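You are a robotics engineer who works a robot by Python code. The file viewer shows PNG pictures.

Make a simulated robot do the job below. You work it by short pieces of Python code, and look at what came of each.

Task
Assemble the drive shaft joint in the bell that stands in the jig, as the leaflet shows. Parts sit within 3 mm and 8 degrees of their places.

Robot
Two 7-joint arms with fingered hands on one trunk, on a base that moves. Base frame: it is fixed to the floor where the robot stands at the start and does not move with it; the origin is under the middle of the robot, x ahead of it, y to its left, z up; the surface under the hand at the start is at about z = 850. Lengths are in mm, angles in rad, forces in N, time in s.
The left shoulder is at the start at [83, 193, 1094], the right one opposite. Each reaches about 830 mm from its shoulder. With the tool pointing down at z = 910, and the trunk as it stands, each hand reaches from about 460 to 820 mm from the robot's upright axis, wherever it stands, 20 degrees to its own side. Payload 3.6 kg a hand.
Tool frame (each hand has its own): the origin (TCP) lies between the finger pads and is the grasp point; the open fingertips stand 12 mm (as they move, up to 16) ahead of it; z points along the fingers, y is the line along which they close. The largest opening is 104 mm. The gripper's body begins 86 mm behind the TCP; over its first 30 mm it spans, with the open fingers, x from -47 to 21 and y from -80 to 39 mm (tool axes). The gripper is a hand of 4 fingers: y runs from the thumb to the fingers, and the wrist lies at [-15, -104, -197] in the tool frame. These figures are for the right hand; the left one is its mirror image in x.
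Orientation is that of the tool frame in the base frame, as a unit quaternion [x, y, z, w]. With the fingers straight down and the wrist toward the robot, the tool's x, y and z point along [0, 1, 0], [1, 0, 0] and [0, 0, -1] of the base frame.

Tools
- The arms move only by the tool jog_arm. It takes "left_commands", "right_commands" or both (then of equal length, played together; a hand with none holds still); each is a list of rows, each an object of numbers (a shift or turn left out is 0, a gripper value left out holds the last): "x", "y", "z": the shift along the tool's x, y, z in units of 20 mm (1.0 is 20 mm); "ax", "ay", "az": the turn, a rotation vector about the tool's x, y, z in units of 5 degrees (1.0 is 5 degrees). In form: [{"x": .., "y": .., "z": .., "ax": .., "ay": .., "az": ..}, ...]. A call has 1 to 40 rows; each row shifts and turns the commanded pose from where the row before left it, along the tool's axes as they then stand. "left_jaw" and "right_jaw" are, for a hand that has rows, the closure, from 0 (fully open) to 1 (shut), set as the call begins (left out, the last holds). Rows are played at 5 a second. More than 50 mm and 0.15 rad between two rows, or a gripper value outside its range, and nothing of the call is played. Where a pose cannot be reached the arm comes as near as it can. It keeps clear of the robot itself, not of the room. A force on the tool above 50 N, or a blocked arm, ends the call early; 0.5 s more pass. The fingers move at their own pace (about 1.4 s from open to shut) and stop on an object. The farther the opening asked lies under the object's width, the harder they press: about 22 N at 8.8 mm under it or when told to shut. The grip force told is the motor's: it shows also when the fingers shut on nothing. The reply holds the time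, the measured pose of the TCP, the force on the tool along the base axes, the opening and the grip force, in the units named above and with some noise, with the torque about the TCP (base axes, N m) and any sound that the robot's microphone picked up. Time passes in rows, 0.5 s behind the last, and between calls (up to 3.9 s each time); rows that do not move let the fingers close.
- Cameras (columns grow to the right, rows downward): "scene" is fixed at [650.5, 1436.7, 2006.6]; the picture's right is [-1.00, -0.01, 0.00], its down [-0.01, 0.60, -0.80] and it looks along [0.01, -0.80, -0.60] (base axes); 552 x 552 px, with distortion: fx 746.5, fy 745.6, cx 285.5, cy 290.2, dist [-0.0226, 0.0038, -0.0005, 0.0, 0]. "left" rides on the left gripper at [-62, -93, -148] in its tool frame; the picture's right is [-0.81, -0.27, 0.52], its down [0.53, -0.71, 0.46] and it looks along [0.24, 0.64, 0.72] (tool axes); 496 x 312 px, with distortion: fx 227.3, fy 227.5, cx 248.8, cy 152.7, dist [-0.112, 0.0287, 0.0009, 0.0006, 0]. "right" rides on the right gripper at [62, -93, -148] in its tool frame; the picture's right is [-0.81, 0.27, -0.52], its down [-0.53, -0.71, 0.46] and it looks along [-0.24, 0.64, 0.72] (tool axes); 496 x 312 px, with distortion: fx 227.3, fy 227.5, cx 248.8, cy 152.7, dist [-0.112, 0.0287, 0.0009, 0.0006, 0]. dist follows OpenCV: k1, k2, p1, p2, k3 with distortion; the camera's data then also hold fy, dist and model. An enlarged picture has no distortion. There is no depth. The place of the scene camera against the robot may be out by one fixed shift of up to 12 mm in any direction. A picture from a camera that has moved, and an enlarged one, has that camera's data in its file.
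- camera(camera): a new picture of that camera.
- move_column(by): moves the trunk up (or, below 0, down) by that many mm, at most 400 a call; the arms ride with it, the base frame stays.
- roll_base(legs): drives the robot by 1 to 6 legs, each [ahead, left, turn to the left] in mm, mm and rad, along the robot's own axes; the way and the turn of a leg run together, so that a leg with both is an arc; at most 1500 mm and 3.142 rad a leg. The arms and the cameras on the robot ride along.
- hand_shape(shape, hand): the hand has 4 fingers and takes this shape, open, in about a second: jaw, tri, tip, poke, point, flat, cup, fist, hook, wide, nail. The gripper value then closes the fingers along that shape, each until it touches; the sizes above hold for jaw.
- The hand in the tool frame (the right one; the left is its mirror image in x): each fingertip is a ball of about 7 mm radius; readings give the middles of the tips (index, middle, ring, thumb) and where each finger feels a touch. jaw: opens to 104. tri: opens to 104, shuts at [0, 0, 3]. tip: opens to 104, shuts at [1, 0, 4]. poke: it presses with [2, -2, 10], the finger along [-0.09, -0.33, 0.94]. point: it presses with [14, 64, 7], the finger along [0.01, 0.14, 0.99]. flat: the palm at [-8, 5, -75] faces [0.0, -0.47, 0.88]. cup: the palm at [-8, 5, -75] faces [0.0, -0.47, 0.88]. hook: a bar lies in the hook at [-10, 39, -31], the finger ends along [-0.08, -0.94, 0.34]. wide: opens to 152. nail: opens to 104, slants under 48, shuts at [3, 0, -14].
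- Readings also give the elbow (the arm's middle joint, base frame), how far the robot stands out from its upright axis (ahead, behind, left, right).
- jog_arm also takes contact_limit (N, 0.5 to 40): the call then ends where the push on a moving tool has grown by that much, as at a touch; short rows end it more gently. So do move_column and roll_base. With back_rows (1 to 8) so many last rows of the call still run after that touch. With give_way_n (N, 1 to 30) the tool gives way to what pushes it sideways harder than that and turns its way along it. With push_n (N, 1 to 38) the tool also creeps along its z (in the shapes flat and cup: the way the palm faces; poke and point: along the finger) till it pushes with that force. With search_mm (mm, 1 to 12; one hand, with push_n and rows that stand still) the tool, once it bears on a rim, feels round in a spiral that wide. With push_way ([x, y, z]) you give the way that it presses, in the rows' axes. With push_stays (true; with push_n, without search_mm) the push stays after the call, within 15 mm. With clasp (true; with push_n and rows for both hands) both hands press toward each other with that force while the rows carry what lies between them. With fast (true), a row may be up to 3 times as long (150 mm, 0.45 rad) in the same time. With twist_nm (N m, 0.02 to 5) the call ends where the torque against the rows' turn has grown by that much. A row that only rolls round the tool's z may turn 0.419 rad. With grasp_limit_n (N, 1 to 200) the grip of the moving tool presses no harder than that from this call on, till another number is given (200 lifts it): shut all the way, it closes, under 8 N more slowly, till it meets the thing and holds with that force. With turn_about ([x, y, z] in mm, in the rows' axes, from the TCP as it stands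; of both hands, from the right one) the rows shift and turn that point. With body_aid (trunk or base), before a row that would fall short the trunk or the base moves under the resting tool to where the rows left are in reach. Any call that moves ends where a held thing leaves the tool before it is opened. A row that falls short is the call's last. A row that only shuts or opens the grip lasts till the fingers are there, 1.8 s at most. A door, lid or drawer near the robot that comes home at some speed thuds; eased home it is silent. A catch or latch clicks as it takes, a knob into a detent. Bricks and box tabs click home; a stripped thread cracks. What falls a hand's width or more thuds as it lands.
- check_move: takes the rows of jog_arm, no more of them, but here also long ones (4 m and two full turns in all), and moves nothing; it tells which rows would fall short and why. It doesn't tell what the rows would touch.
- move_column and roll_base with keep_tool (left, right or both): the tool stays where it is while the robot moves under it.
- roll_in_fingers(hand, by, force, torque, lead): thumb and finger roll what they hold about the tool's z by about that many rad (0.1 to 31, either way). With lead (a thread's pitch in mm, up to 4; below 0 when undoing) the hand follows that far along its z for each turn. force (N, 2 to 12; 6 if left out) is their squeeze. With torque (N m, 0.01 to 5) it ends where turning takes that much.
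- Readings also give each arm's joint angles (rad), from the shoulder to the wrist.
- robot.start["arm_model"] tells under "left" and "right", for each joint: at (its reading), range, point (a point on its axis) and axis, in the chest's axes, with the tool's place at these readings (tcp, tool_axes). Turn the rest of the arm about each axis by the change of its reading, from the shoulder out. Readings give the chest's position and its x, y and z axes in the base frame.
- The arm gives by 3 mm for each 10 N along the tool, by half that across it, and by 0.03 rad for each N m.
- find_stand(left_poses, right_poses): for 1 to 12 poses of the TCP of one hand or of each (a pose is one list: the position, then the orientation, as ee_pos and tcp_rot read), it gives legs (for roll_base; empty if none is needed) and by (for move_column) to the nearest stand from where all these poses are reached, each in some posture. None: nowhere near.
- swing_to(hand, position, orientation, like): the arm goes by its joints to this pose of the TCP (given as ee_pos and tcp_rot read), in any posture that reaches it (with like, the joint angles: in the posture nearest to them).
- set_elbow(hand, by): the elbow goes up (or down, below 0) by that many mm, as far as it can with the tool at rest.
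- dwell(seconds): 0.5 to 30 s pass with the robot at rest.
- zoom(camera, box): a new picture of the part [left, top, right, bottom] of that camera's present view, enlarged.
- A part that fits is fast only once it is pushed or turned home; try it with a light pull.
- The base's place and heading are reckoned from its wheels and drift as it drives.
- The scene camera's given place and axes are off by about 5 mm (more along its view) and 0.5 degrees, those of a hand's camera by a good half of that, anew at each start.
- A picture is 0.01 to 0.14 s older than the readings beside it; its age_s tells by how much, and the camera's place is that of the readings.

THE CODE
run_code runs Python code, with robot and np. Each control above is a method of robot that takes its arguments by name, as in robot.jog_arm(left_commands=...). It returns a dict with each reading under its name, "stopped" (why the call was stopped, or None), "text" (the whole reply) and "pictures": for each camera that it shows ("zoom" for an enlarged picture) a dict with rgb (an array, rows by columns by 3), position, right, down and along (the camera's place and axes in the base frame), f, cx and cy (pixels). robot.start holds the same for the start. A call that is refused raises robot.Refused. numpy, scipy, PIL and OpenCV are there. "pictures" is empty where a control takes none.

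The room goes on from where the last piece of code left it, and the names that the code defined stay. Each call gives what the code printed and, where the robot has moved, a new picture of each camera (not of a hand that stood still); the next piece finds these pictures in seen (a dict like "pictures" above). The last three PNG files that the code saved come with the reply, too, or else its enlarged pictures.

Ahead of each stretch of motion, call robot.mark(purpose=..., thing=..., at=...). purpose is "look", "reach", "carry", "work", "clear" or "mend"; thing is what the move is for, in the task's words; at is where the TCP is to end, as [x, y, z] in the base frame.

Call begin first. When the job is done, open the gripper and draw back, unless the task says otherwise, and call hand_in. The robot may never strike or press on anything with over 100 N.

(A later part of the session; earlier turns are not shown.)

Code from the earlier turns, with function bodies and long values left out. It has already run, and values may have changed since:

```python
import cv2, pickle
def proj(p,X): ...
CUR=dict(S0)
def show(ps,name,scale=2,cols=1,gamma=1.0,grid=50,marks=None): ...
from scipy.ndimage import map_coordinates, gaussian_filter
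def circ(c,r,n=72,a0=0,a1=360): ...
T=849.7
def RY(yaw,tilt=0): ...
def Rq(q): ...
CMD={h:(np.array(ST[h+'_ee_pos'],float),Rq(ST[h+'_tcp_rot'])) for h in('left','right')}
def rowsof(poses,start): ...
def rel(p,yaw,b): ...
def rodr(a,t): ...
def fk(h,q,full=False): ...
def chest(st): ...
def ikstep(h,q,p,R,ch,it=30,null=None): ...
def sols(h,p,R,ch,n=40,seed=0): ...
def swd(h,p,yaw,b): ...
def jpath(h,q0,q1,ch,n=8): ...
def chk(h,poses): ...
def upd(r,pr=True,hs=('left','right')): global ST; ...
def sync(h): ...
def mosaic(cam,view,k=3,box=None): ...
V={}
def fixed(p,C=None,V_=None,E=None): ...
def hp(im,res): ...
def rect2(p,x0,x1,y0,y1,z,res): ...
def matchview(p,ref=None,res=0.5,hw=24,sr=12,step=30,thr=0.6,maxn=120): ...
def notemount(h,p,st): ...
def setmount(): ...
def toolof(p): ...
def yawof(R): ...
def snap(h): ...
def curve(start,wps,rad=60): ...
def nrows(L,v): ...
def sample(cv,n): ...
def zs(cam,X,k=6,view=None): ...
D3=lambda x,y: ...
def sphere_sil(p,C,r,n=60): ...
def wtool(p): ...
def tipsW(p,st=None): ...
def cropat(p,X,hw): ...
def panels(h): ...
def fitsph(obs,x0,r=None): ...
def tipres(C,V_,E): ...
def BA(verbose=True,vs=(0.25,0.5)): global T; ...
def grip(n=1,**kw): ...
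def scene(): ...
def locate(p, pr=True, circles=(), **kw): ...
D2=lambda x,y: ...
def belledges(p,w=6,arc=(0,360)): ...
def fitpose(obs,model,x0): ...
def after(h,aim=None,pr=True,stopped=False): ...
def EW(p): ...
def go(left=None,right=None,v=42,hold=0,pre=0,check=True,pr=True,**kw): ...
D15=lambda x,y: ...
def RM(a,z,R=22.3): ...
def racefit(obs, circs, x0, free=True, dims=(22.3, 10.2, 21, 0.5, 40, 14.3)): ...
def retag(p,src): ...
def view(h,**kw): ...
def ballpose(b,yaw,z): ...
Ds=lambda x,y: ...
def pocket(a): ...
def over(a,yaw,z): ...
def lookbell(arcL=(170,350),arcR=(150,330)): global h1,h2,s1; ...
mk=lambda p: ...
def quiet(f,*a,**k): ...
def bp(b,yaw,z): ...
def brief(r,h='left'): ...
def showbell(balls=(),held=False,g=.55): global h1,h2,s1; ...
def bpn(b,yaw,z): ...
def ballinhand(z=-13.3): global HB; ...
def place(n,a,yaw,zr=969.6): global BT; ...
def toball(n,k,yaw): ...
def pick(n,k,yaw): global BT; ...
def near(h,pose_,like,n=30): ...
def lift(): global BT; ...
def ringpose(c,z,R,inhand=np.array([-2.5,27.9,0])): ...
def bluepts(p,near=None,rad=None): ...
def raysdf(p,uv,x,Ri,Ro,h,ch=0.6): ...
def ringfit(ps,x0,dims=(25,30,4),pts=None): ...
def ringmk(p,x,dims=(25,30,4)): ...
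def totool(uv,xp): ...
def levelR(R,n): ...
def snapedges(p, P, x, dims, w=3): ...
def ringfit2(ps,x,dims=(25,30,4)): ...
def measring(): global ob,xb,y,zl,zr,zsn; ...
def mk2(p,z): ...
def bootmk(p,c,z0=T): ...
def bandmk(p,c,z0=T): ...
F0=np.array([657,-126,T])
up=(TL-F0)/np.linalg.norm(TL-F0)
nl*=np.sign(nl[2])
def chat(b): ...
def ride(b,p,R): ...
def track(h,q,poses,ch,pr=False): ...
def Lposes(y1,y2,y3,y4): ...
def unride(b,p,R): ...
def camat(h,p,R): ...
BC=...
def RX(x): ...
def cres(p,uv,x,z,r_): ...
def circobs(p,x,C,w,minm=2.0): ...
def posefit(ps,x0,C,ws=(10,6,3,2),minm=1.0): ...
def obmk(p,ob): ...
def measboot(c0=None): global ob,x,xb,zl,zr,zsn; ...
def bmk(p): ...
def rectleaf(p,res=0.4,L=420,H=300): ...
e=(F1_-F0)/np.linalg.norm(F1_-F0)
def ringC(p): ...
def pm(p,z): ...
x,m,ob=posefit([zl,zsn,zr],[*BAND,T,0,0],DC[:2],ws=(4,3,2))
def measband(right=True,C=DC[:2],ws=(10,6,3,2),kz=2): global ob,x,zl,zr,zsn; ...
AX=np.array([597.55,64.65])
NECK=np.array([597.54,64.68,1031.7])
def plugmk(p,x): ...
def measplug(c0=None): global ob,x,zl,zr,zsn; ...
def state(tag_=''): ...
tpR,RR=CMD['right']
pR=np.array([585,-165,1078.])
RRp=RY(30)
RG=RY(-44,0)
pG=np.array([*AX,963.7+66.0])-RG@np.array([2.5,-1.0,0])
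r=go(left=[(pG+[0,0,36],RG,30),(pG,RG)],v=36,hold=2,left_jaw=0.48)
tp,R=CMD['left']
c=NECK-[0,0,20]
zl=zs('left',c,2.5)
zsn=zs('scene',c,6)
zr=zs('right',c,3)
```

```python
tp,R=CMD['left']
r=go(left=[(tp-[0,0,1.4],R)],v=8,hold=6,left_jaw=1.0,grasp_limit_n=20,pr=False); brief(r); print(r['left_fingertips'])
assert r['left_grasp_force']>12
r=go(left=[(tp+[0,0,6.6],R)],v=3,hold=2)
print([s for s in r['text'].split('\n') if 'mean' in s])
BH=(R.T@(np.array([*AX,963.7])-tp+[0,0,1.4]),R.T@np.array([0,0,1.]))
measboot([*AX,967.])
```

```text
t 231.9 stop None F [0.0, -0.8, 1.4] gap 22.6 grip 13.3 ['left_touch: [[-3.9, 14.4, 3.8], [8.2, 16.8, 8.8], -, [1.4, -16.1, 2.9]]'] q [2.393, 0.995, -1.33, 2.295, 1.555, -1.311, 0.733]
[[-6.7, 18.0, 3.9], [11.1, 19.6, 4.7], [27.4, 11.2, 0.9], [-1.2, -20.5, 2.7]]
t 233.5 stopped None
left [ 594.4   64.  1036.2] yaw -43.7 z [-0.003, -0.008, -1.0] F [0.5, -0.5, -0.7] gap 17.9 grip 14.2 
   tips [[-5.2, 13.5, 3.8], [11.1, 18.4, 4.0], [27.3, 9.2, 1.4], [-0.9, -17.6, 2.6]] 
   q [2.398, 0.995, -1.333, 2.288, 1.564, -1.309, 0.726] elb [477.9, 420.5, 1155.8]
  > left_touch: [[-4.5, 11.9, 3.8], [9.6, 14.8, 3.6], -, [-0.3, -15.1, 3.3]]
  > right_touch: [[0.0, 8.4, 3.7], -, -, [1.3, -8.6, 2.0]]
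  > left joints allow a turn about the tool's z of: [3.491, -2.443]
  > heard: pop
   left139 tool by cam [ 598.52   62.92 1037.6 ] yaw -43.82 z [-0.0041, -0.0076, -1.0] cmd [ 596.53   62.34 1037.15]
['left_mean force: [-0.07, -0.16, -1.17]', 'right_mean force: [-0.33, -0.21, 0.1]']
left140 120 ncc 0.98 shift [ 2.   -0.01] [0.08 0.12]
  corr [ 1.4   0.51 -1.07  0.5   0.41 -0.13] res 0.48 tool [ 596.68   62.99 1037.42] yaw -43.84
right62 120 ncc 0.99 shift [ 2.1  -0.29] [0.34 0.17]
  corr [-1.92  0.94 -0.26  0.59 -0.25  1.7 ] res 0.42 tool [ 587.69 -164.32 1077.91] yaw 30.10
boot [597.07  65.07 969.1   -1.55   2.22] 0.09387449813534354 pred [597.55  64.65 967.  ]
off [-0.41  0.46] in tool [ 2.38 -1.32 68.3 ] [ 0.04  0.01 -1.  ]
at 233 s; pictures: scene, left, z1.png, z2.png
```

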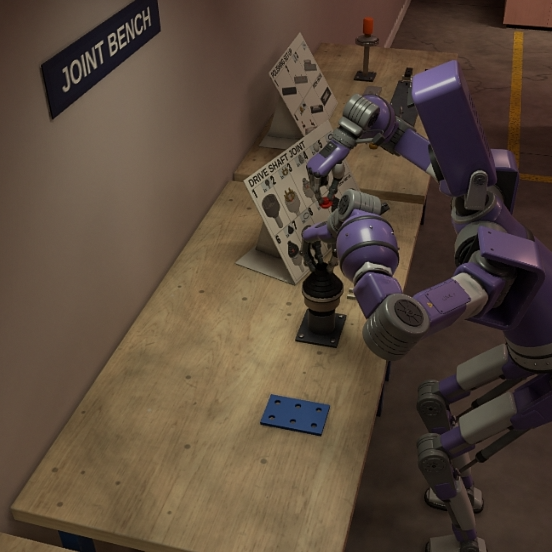

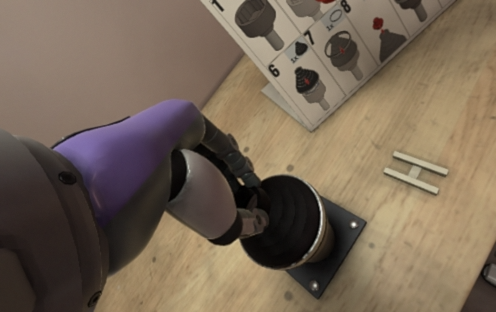

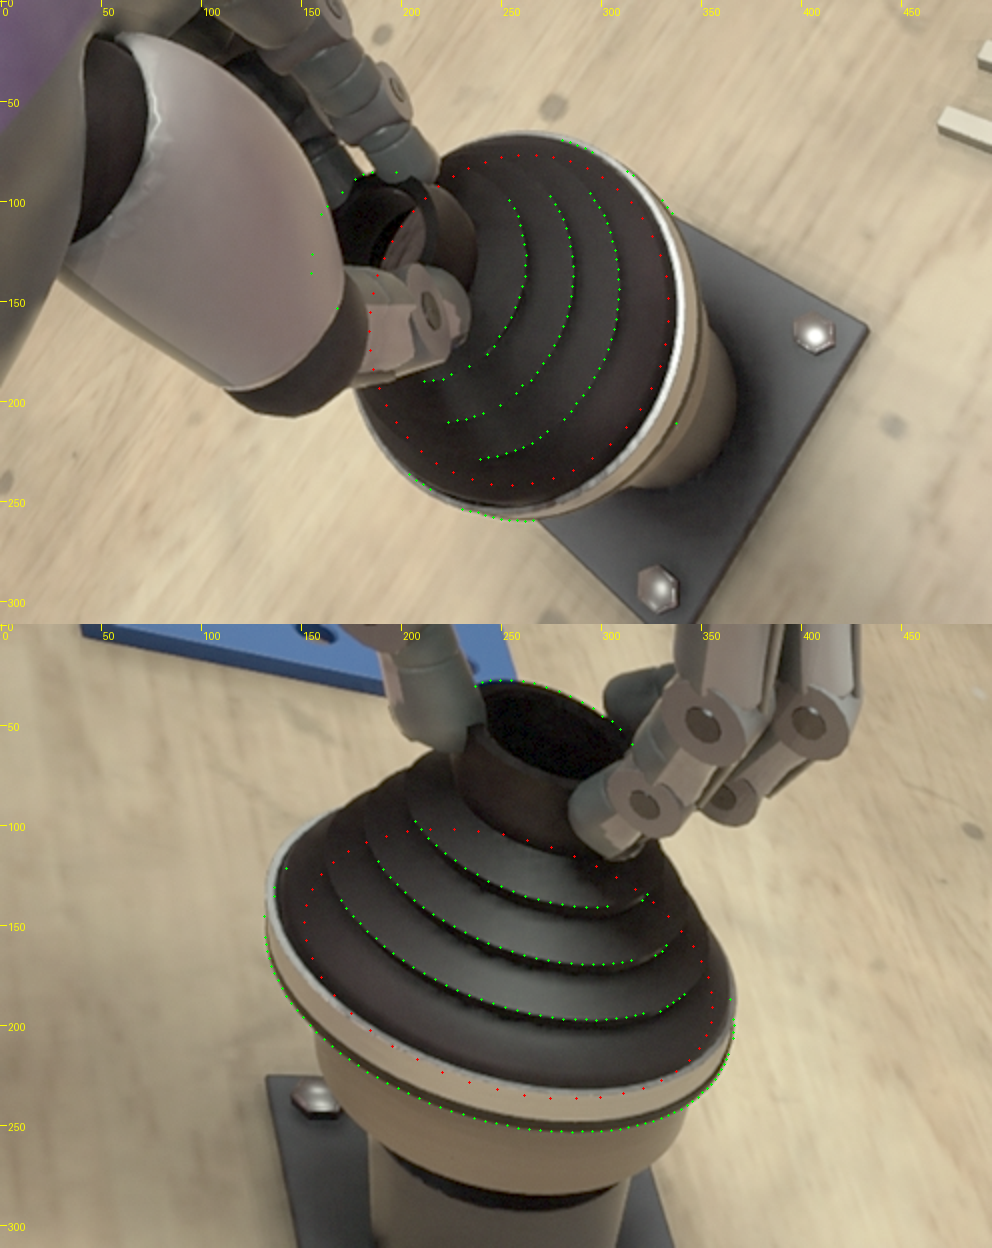

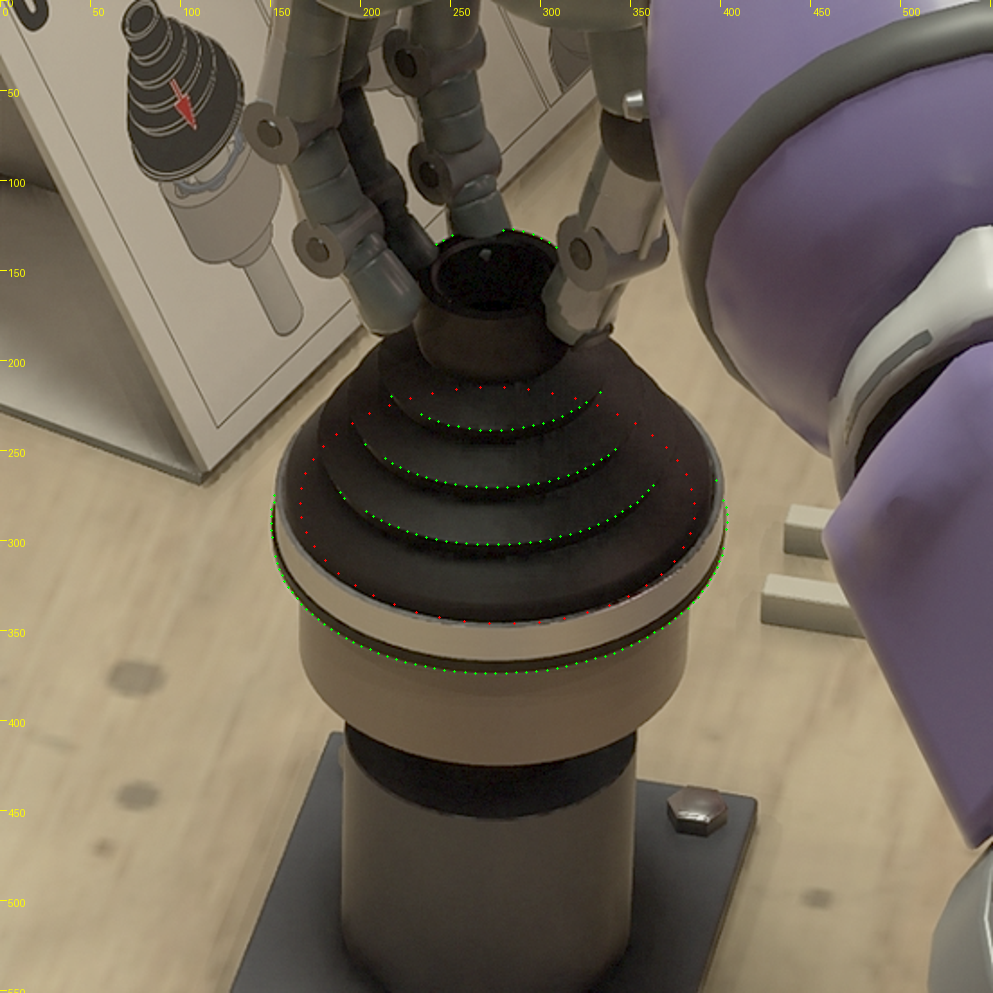

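```python
tp,R=CMD['left']
r=go(left=[(tp-[0,0,2.5],R)],v=5,pr=False); brief(r); print([s for s in r['text'].split('\n') if 'heard' in s])
pG=np.array([*AX,963.7+64.7])-R@np.array([2.7,-1.0,0])
r=go(left=[(pG,R)],v=6,pre=3,hold=1,left_jaw=0.55)
measboot([*AX,964.])
```

```text
t 234.1 stop None F [1.5, -0.1, -1.2] gap 17.9 grip 13.5 ['left_touch: [[-4.7, 11.5, 3.7], [9.7, 13.8, 3.8], -, [-0.5, -15.1, 2.9]]'] q [2.391, 0.997, -1.337, 2.292, 1.555, -1.306, 0.728]
[]
t 236.9 stopped None
left [ 594.8   62.  1028. ] yaw -43.8 z [-0.004, -0.006, -1.0] F [0.1, -0.1, 0.6] gap 47.6 grip 0.1 
   tips [[-5.3, 30.9, 3.6], [11.5, 30.4, 4.0], [27.5, 31.1, 0.4], [0.1, -31.6, 3.0]] 
   q [2.379, 0.997, -1.344, 2.3, 1.539, -1.299, 0.735] elb [478.3, 423.0, 1152.9]
  > right_touch: [[0.1, 7.8, 3.0], -, -, [1.4, -8.3, 2.2]]
  > left joints allow a turn about the tool's z of: [3.491, -2.443]
   left142 tool by cam [ 598.04   62.75 1028.93] yaw -43.74 z [-0.0055, -0.0071, -1.0] cmd [ 596.4    62.01 1028.43]
left143 120 ncc 0.98 shift [1.5  0.83] [0.24 0.23]
  corr [ 1.25 -0.5  -0.33  0.82  0.89  1.47] res 0.51 tool [ 596.91   61.72 1028.76] yaw -43.85
right63 120 ncc 0.99 shift [ 2.27 -0.26] [0.37 0.18]
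  corr [-1.87  0.94 -0.3   0.44 -0.46  1.71] res 0.46 tool [ 587.66 -164.35 1077.94] yaw 30.09
boot [597.63  65.41 961.07   0.15   0.07] 0.0959776041578666 pred [597.55  64.65 964.  ]
off [0.15 0.8 ] in tool [ 3.76 -2.08 67.66] [-0.01  0.   -1.  ]
at 237 s; pictures: scene, left, z1.png, z2.png
```

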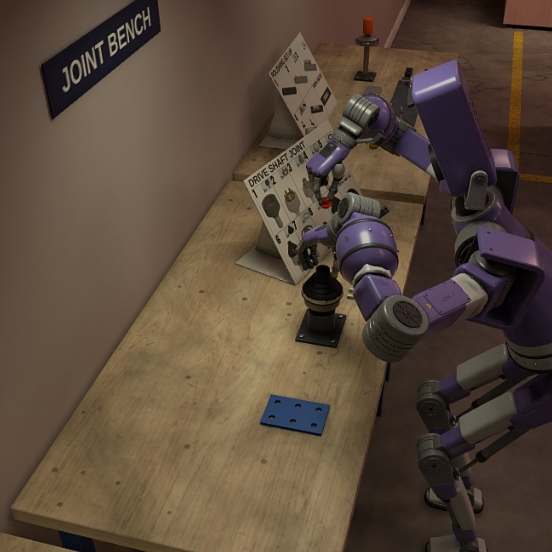

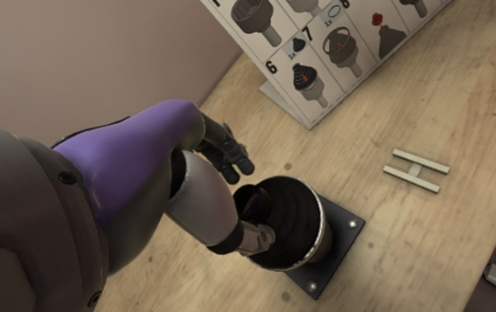

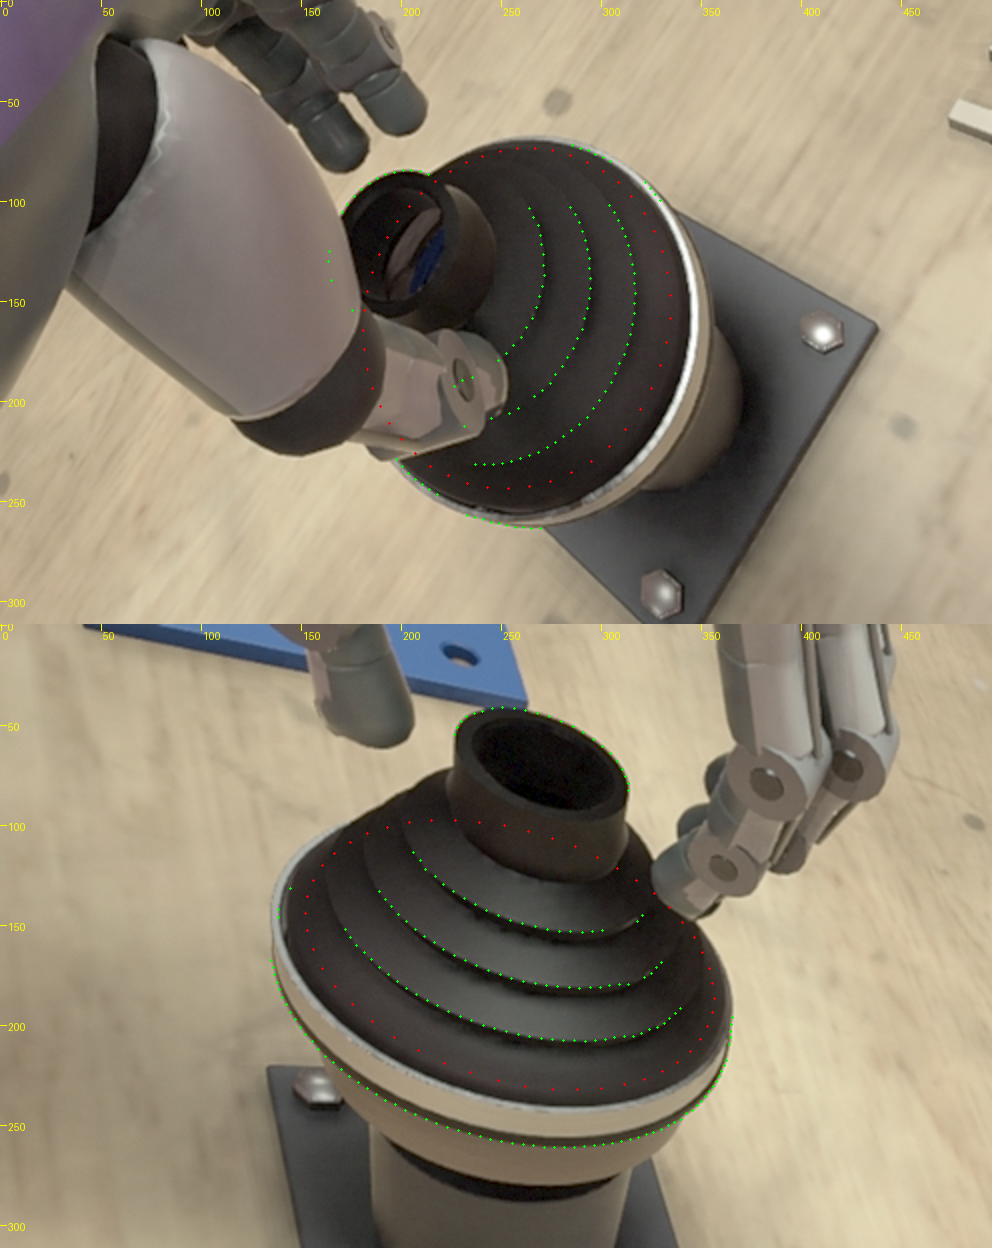

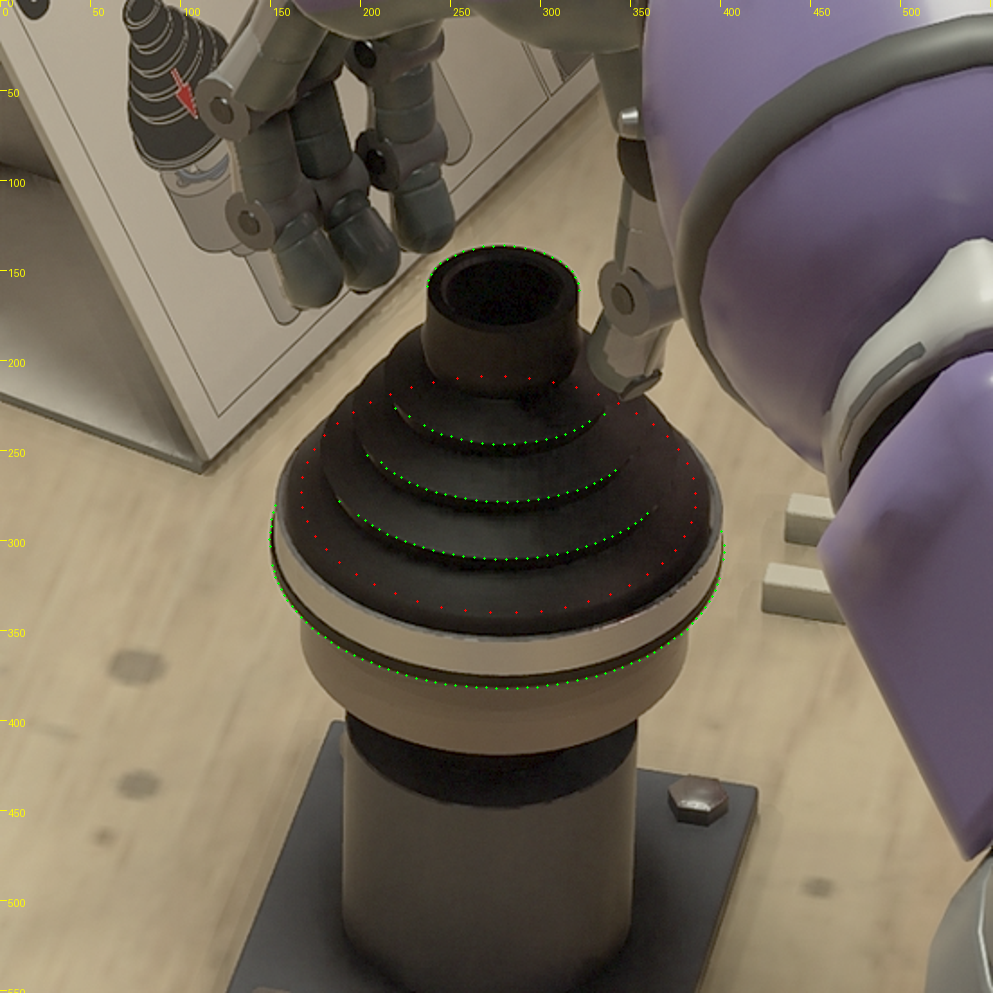

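```python
def rectleaf2(p,u0,u1,v0,v1,res=0.1):
    F=np.array([661,-125.5,T]); us=np.arange(u0,u1,res); vs=np.arange(v1,v0,-res)
    X=F+us[None,:,None]*e+vs[:,None,None]*up
    q=fixed(p); uv=proj(q,X.reshape(-1,3)).reshape(len(vs),len(us),2).astype(np.float32)
    return cv2.remap(p['rgb'],uv[...,0],uv[...,1],cv2.INTER_CUBIC)
def leafpt(u,v): return np.array([661,-125.5,T])+u*e+v*up
l6=zs('left',leafpt(38,55),4); l7=zs('left',leafpt(121,55),4)
r6=zs('right',leafpt(38,45),5); r7=zs('right',leafpt(121,45),4); r9=zs('right',leafpt(285,45),3.5)
show([rectleaf2(l6,5,75,0,110),rectleaf2(l7,85,155,0,110)],'z1.png',1,2,gamma=0.7,grid=50)
show([rectleaf2(r6,-5,70,0,110),rectleaf2(r7,78,153,0,110)],'z2.png',1,2,gamma=0.7,grid=50)
show([rectleaf2(V['right1'],235,330,0,110)],'z3.png',1,1,gamma=0.7,grid=50)
```

```text
at 237 s; pictures: z1.png, z2.png, z3.png
```

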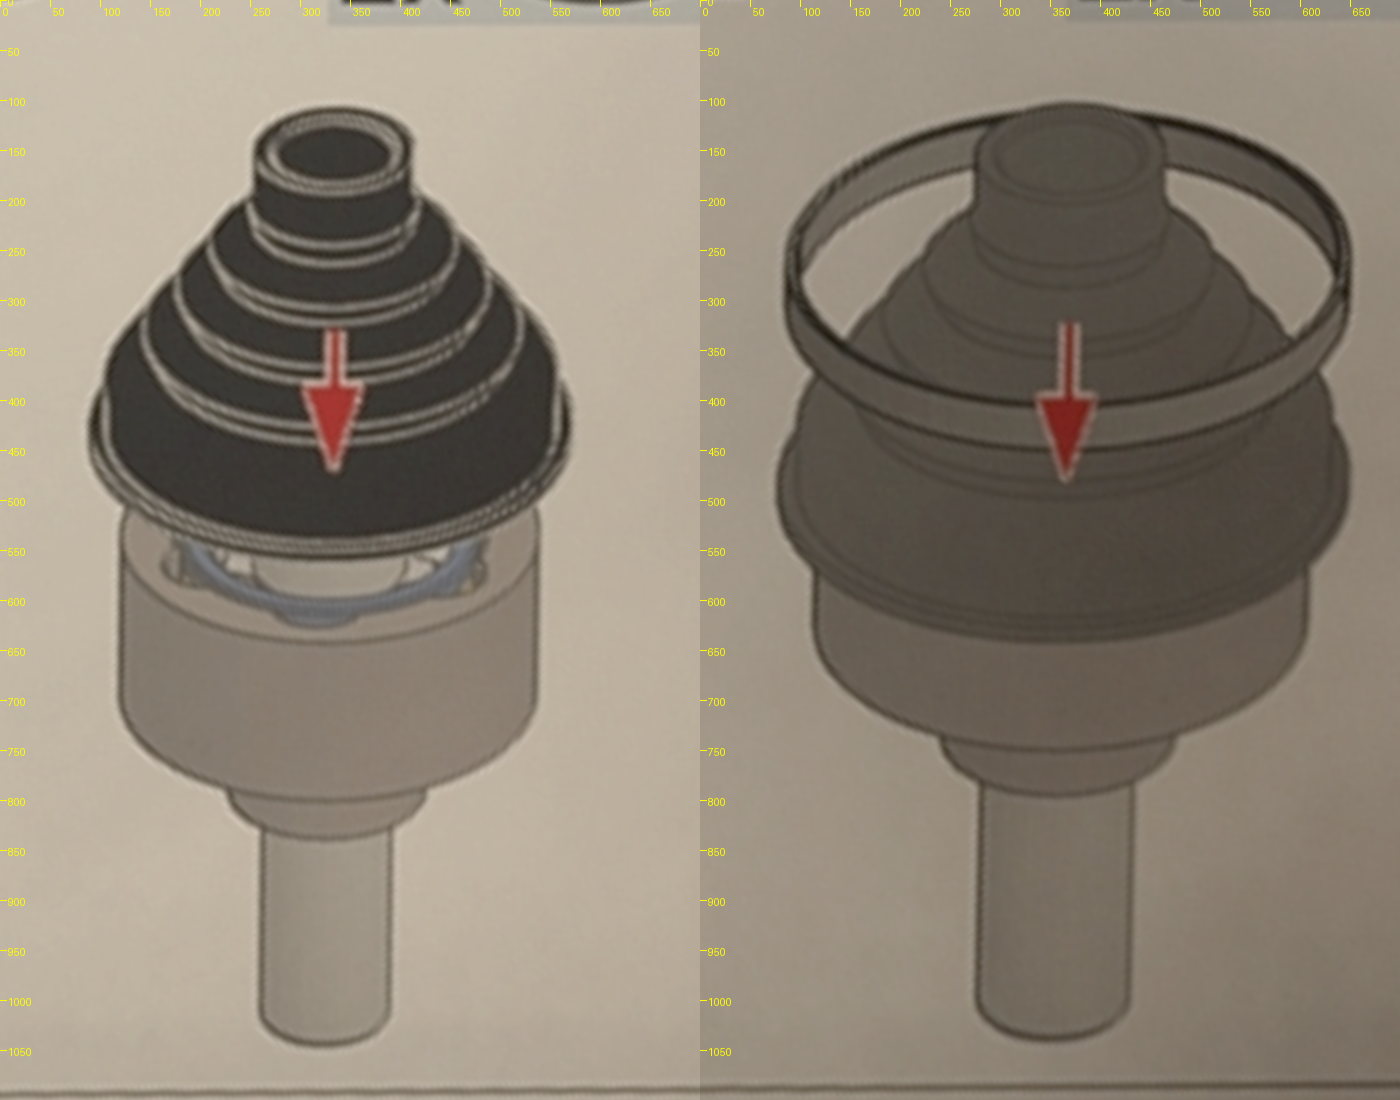

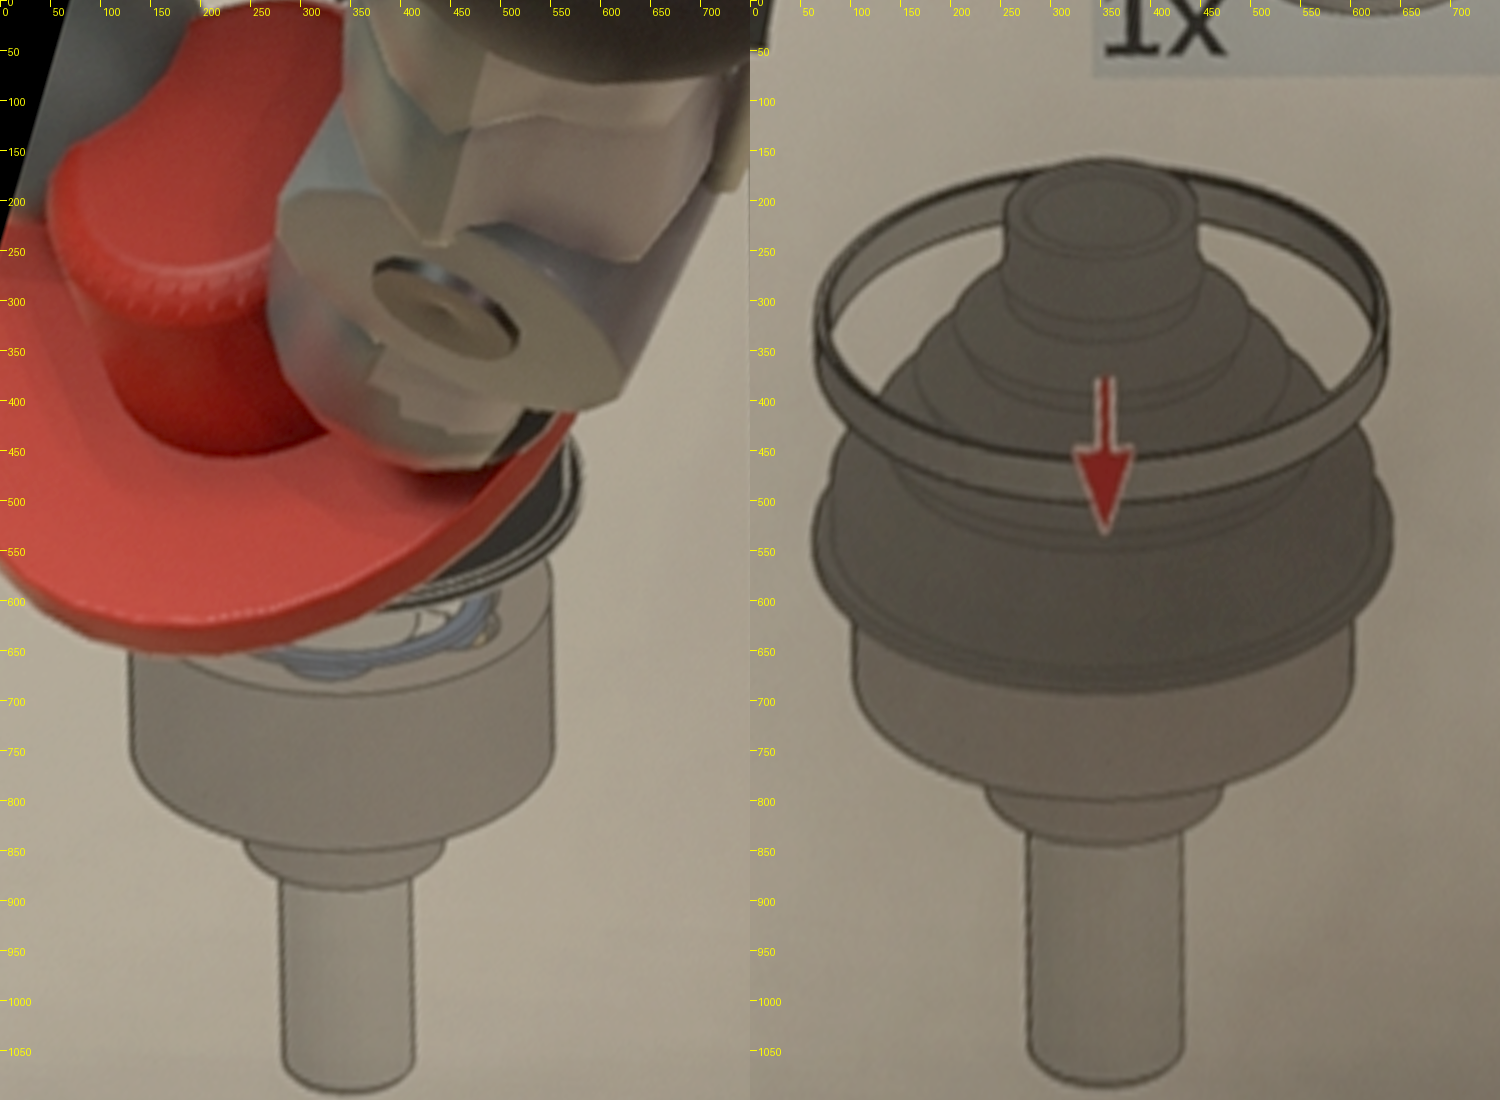

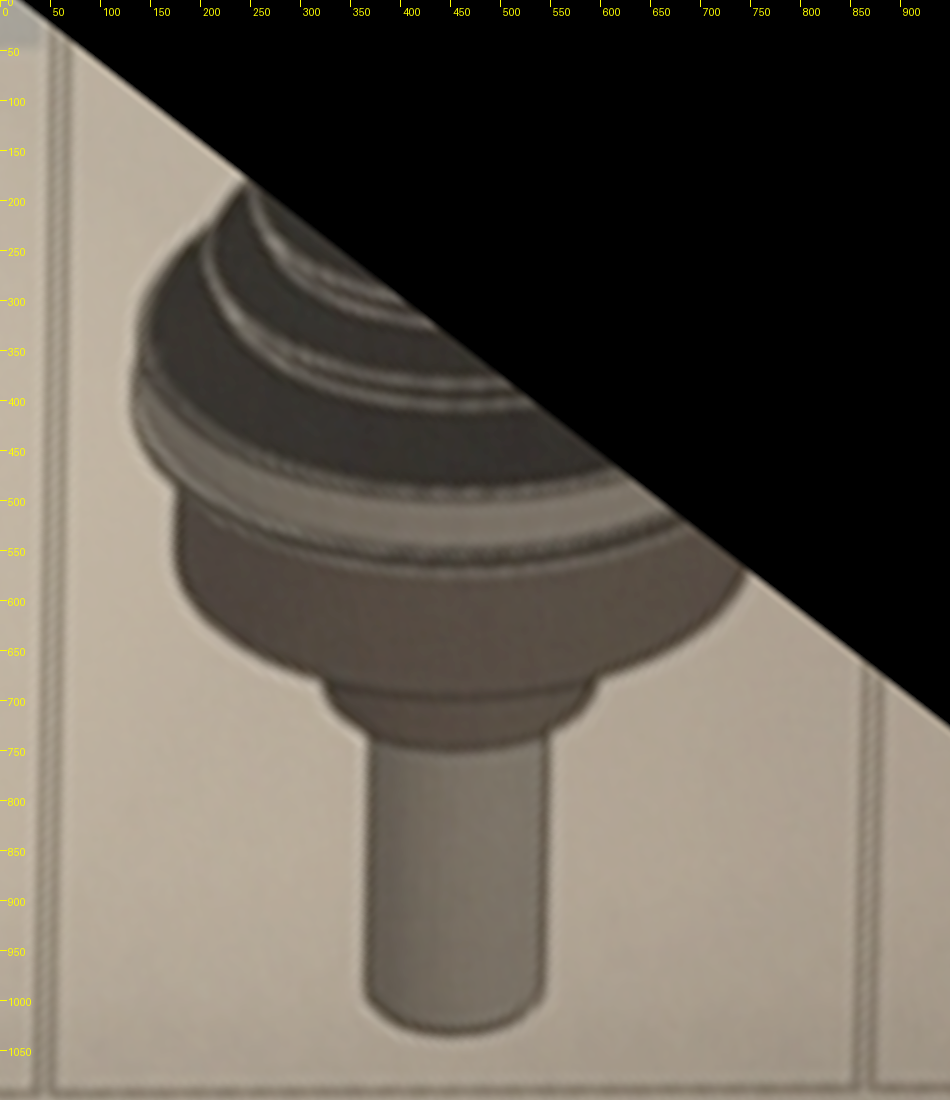

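```python
l6=zs('left',leafpt(38,50),6); r6=zs('right',leafpt(38,45),6); s6=zs('scene',leafpt(38,50),6)
im=rectleaf2(l6,12,64,25,65,0.04)
# panel 6 model: scale k px/mm, centre cx, rim-plane centre cy, elevation sin se
g=im.astype(float).mean(2)
def ell(r_,d,par,a0=0,a1=360,n=90):
    cx,cy,k,se,sh=par; a=np.radians(np.linspace(a0,a1,n)); yy=k*(r_*se*np.sin(a)+d*np.sqrt(1-se*se))
    return np.c_[cx+k*r_*np.cos(a)+sh*yy,cy+yy]
gs=gaussian_filter(g,2)
def cost(par):
    P=np.vstack([ell(41.9,0,par,5,175),ell(41.9,par_h,par,10,50,30),ell(41.9,par_h,par,130,170,30)])
    return map_coordinates(gs,[P[:,1],P[:,0]],order=1,mode='nearest').mean()
from scipy.optimize import minimize
par_h=36.3
par=minimize(cost,[648,218,12.5,0.5,-0.005],method='Nelder-Mead',options=dict(initial_simplex=np.array([648,218,12.5,0.5,-0.005])+np.vstack([np.zeros(5),np.diag([4,4,0.1,0.01,0.005])]),maxiter=3000)).x; print(par)
show([im,im],'z1.png',1,1,gamma=0.9,grid=50,marks=[None,[(ell(41.9,0,par,0,180),(255,0,0)),(ell(25.3,0,par,0,180),(0,255,0)),(ell(29.4,0,par,0,180),(0,255,0)),(ell(31.4,0,par,0,180),(255,255,0))]])
b=(im[...,2].astype(float)-im[...,0]); b=gaussian_filter(b,1.5)
for ang in (35,50,65,80,90,100,115,130,145):
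    rs_=np.arange(20,36,0.1); P=np.array([ell(r_,0,par,ang,ang,1)[0] for r_ in rs_]); v=map_coordinates(b,[P[:,1],P[:,0]],order=1); th=(v.max()+np.median(v[:25]))/2; k=np.where(v>th)[0]; print(ang,rs_[k[0]].round(1),rs_[k[-1]].round(1))
```

```text
[647.73 216.49  12.44   0.51  -0.02]
35 25.1 32.4
50 24.8 30.9
65 24.7 31.0
80 24.7 31.7
90 24.4 35.5
100 24.5 35.2
115 24.6 30.8
130 25.0 30.1
145 24.7 32.3
at 237 s; pictures: z1.png
```

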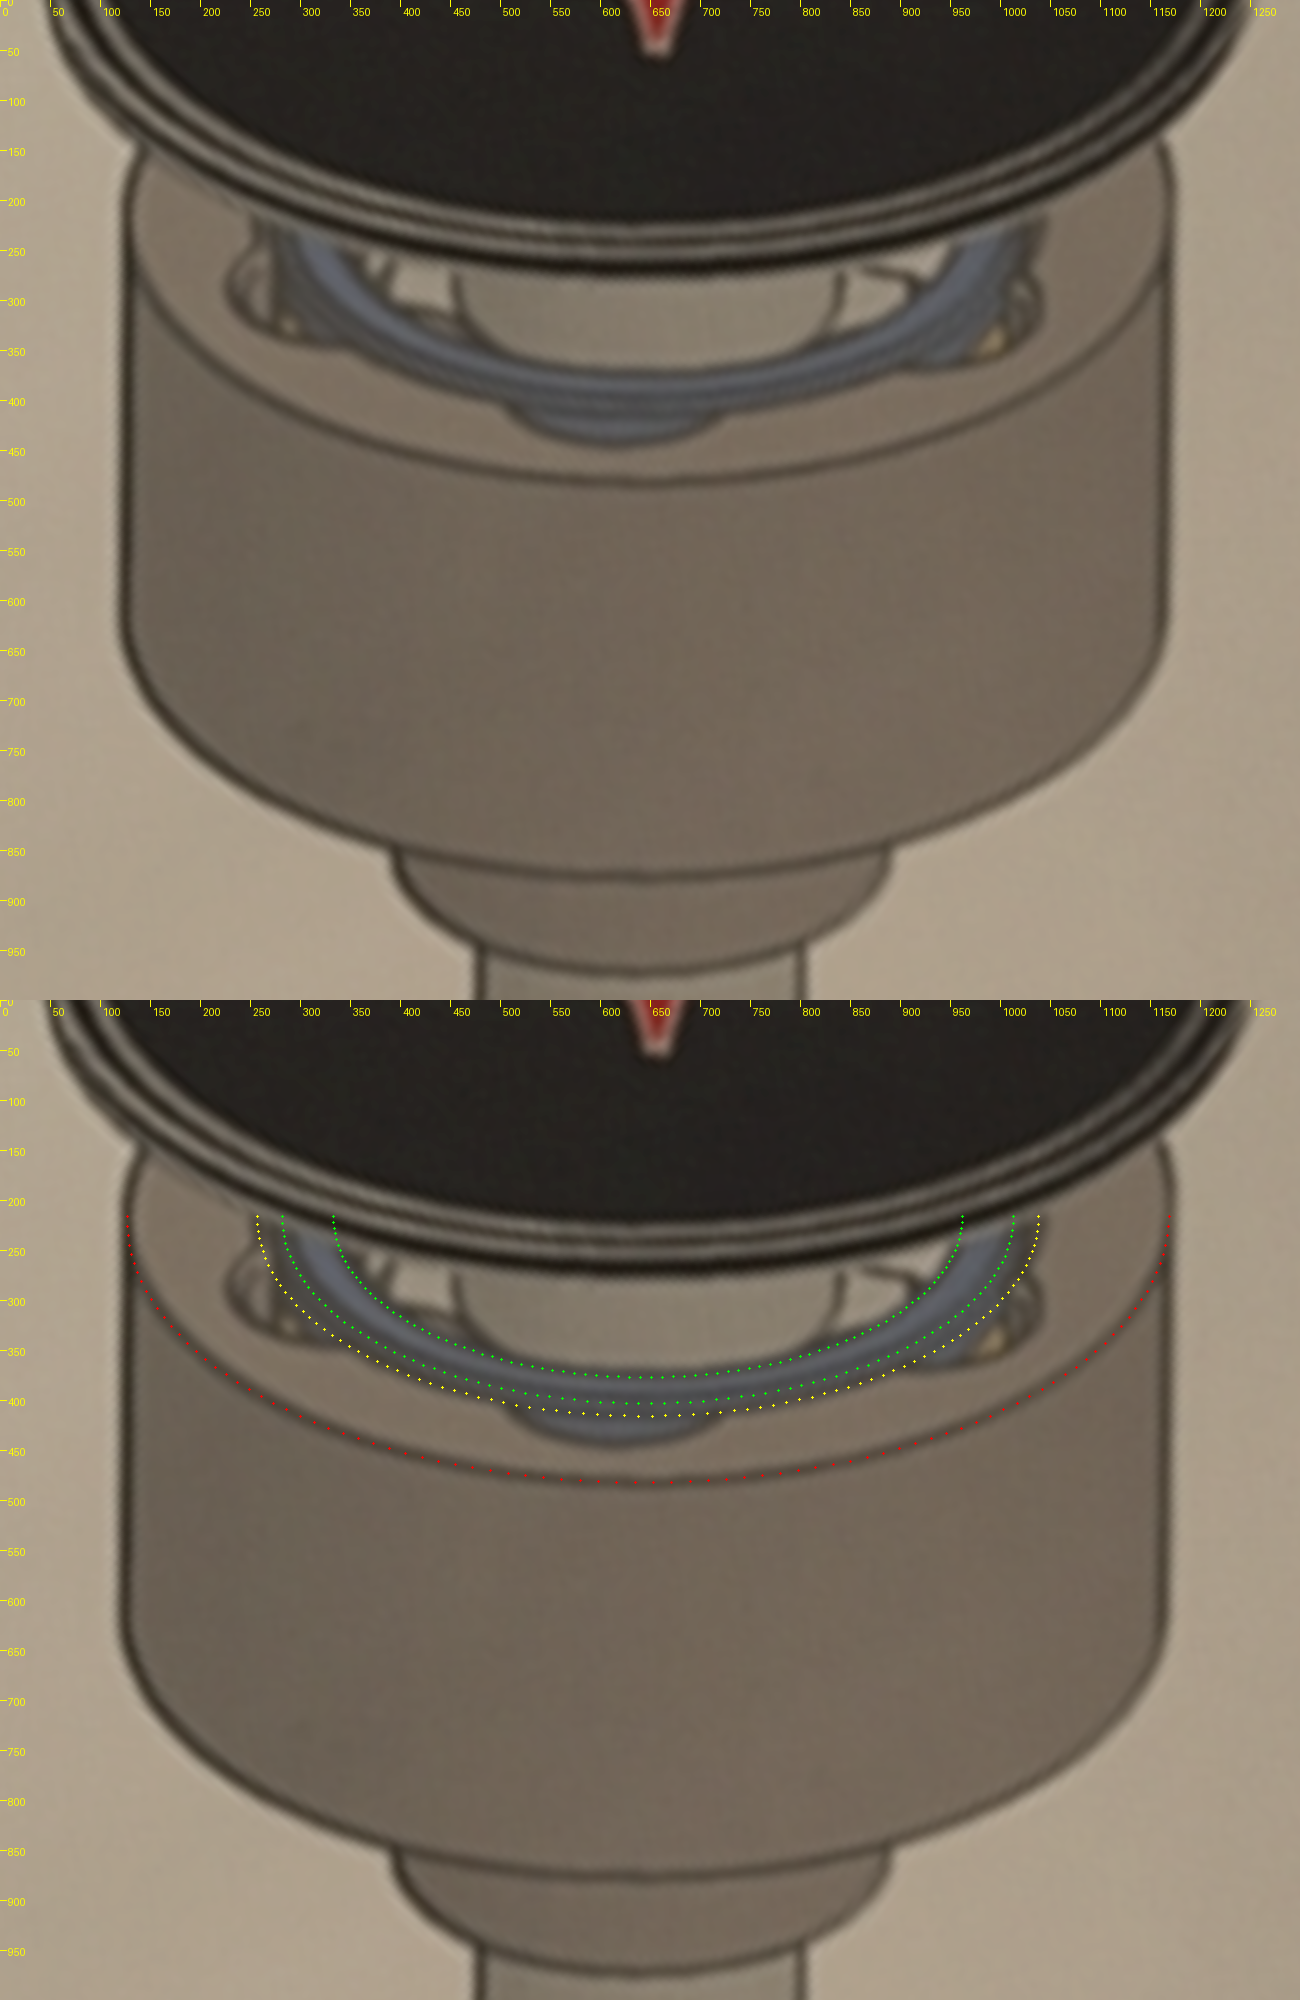

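```python
tp,R=CMD['left']
r=go(left=[(tp+R@np.array([0.9,-0.8,3.0]),R)],v=8,hold=6,left_jaw=1.0,grasp_limit_n=12,pr=False); brief(r); print(r['left_fingertips'],[s for s in r['text'].split('\n') if 'heard' in s])
measboot([*AX,961.])
tp,R=CMD['left']; BH=(R.T@(x[:3]-tp),R.T@RX(x)[:,2])
SP=np.array([700,185.]); RS=RY(-36); pS=np.array([*SP,T+12])-RS@BH[0]
W=[(tp+[0,0,42],R,14),(pS+[0,0,140],RS,50),(pS,RS)]
cv=curve(CMD['left'],W); ps=sample(cv,nrows(cv[0][-1],24))
for pp,RR in ps:
    cc=pp+RR@BH[0]; print(cc.round(0),'d',np.hypot(*(cc[:2]-AX)).round(0))
print(chk('left',ps+[(pS-[0,0,14],RS)]))
show([CUR['scene']],'z3.png',1.6,marks=[[proj(fixed(CUR['scene']),circ([*SP,T],48.4))]])
```

```text
t 239.0 stop None F [-1.2, -0.7, 6.4] gap 25.2 grip 12.2 ['left_touch: [[-5.1, 14.3, 3.4], [7.0, 19.4, 12.6], -, [-0.4, -15.6, 3.5]]'] q [2.374, 1.005, -1.344, 2.306, 1.532, -1.292, 0.733]
[[-6.7, 18.9, 4.3], [10.0, 21.0, 4.0], [27.4, 15.6, 1.6], [0.1, -20.9, 3.3]] ['heard: snap']
left145 120 ncc 0.98 shift [0.7  0.45] [0.29 0.28]
  corr [ 1.29 -0.37  0.43 -0.17 -0.21 -0.21] res 0.45 tool [ 596.83   63.04 1027.47] yaw -43.85
right64 120 ncc 0.99 shift [ 1.52 -0.39] [0.1  0.15]
  corr [-1.24  0.55 -0.89  0.46 -0.07  0.72] res 0.37 tool [ 587.21 -164.36 1078.06] yaw 30.10
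boot [597.5   64.92 962.98   0.18   0.16] 0.09308709661170735 pred [597.55  64.65 961.  ]
off [0.02 0.31] in tool [ 2.3  -1.25 64.47] [-0.01  0.01 -1.  ]
[598.  65. 969.] d 0.0
[598.  65. 986.] d 0.0
[ 603.   71. 1004.] d 9.0
[ 618.   89. 1005.] d 31.0
[ 632.  106. 1004.] d 54.0
[ 647.  123. 1004.] d 76.0
[ 662.  140. 1004.] d 99.0
[ 676.  157. 1002.] d 122.0
[690. 173. 993.] d 142.0
[698. 182. 975.] d 155.0
[700. 185. 953.] d 158.0
[700. 185. 930.] d 158.0
[700. 185. 908.] d 158.0
[700. 185. 885.] d 158.0
[700. 185. 868.] d 158.0
[700. 185. 863.] d 158.0
every row is in reach
at 239 s; pictures: scene, left, z1.png, z2.png, z3.png
```

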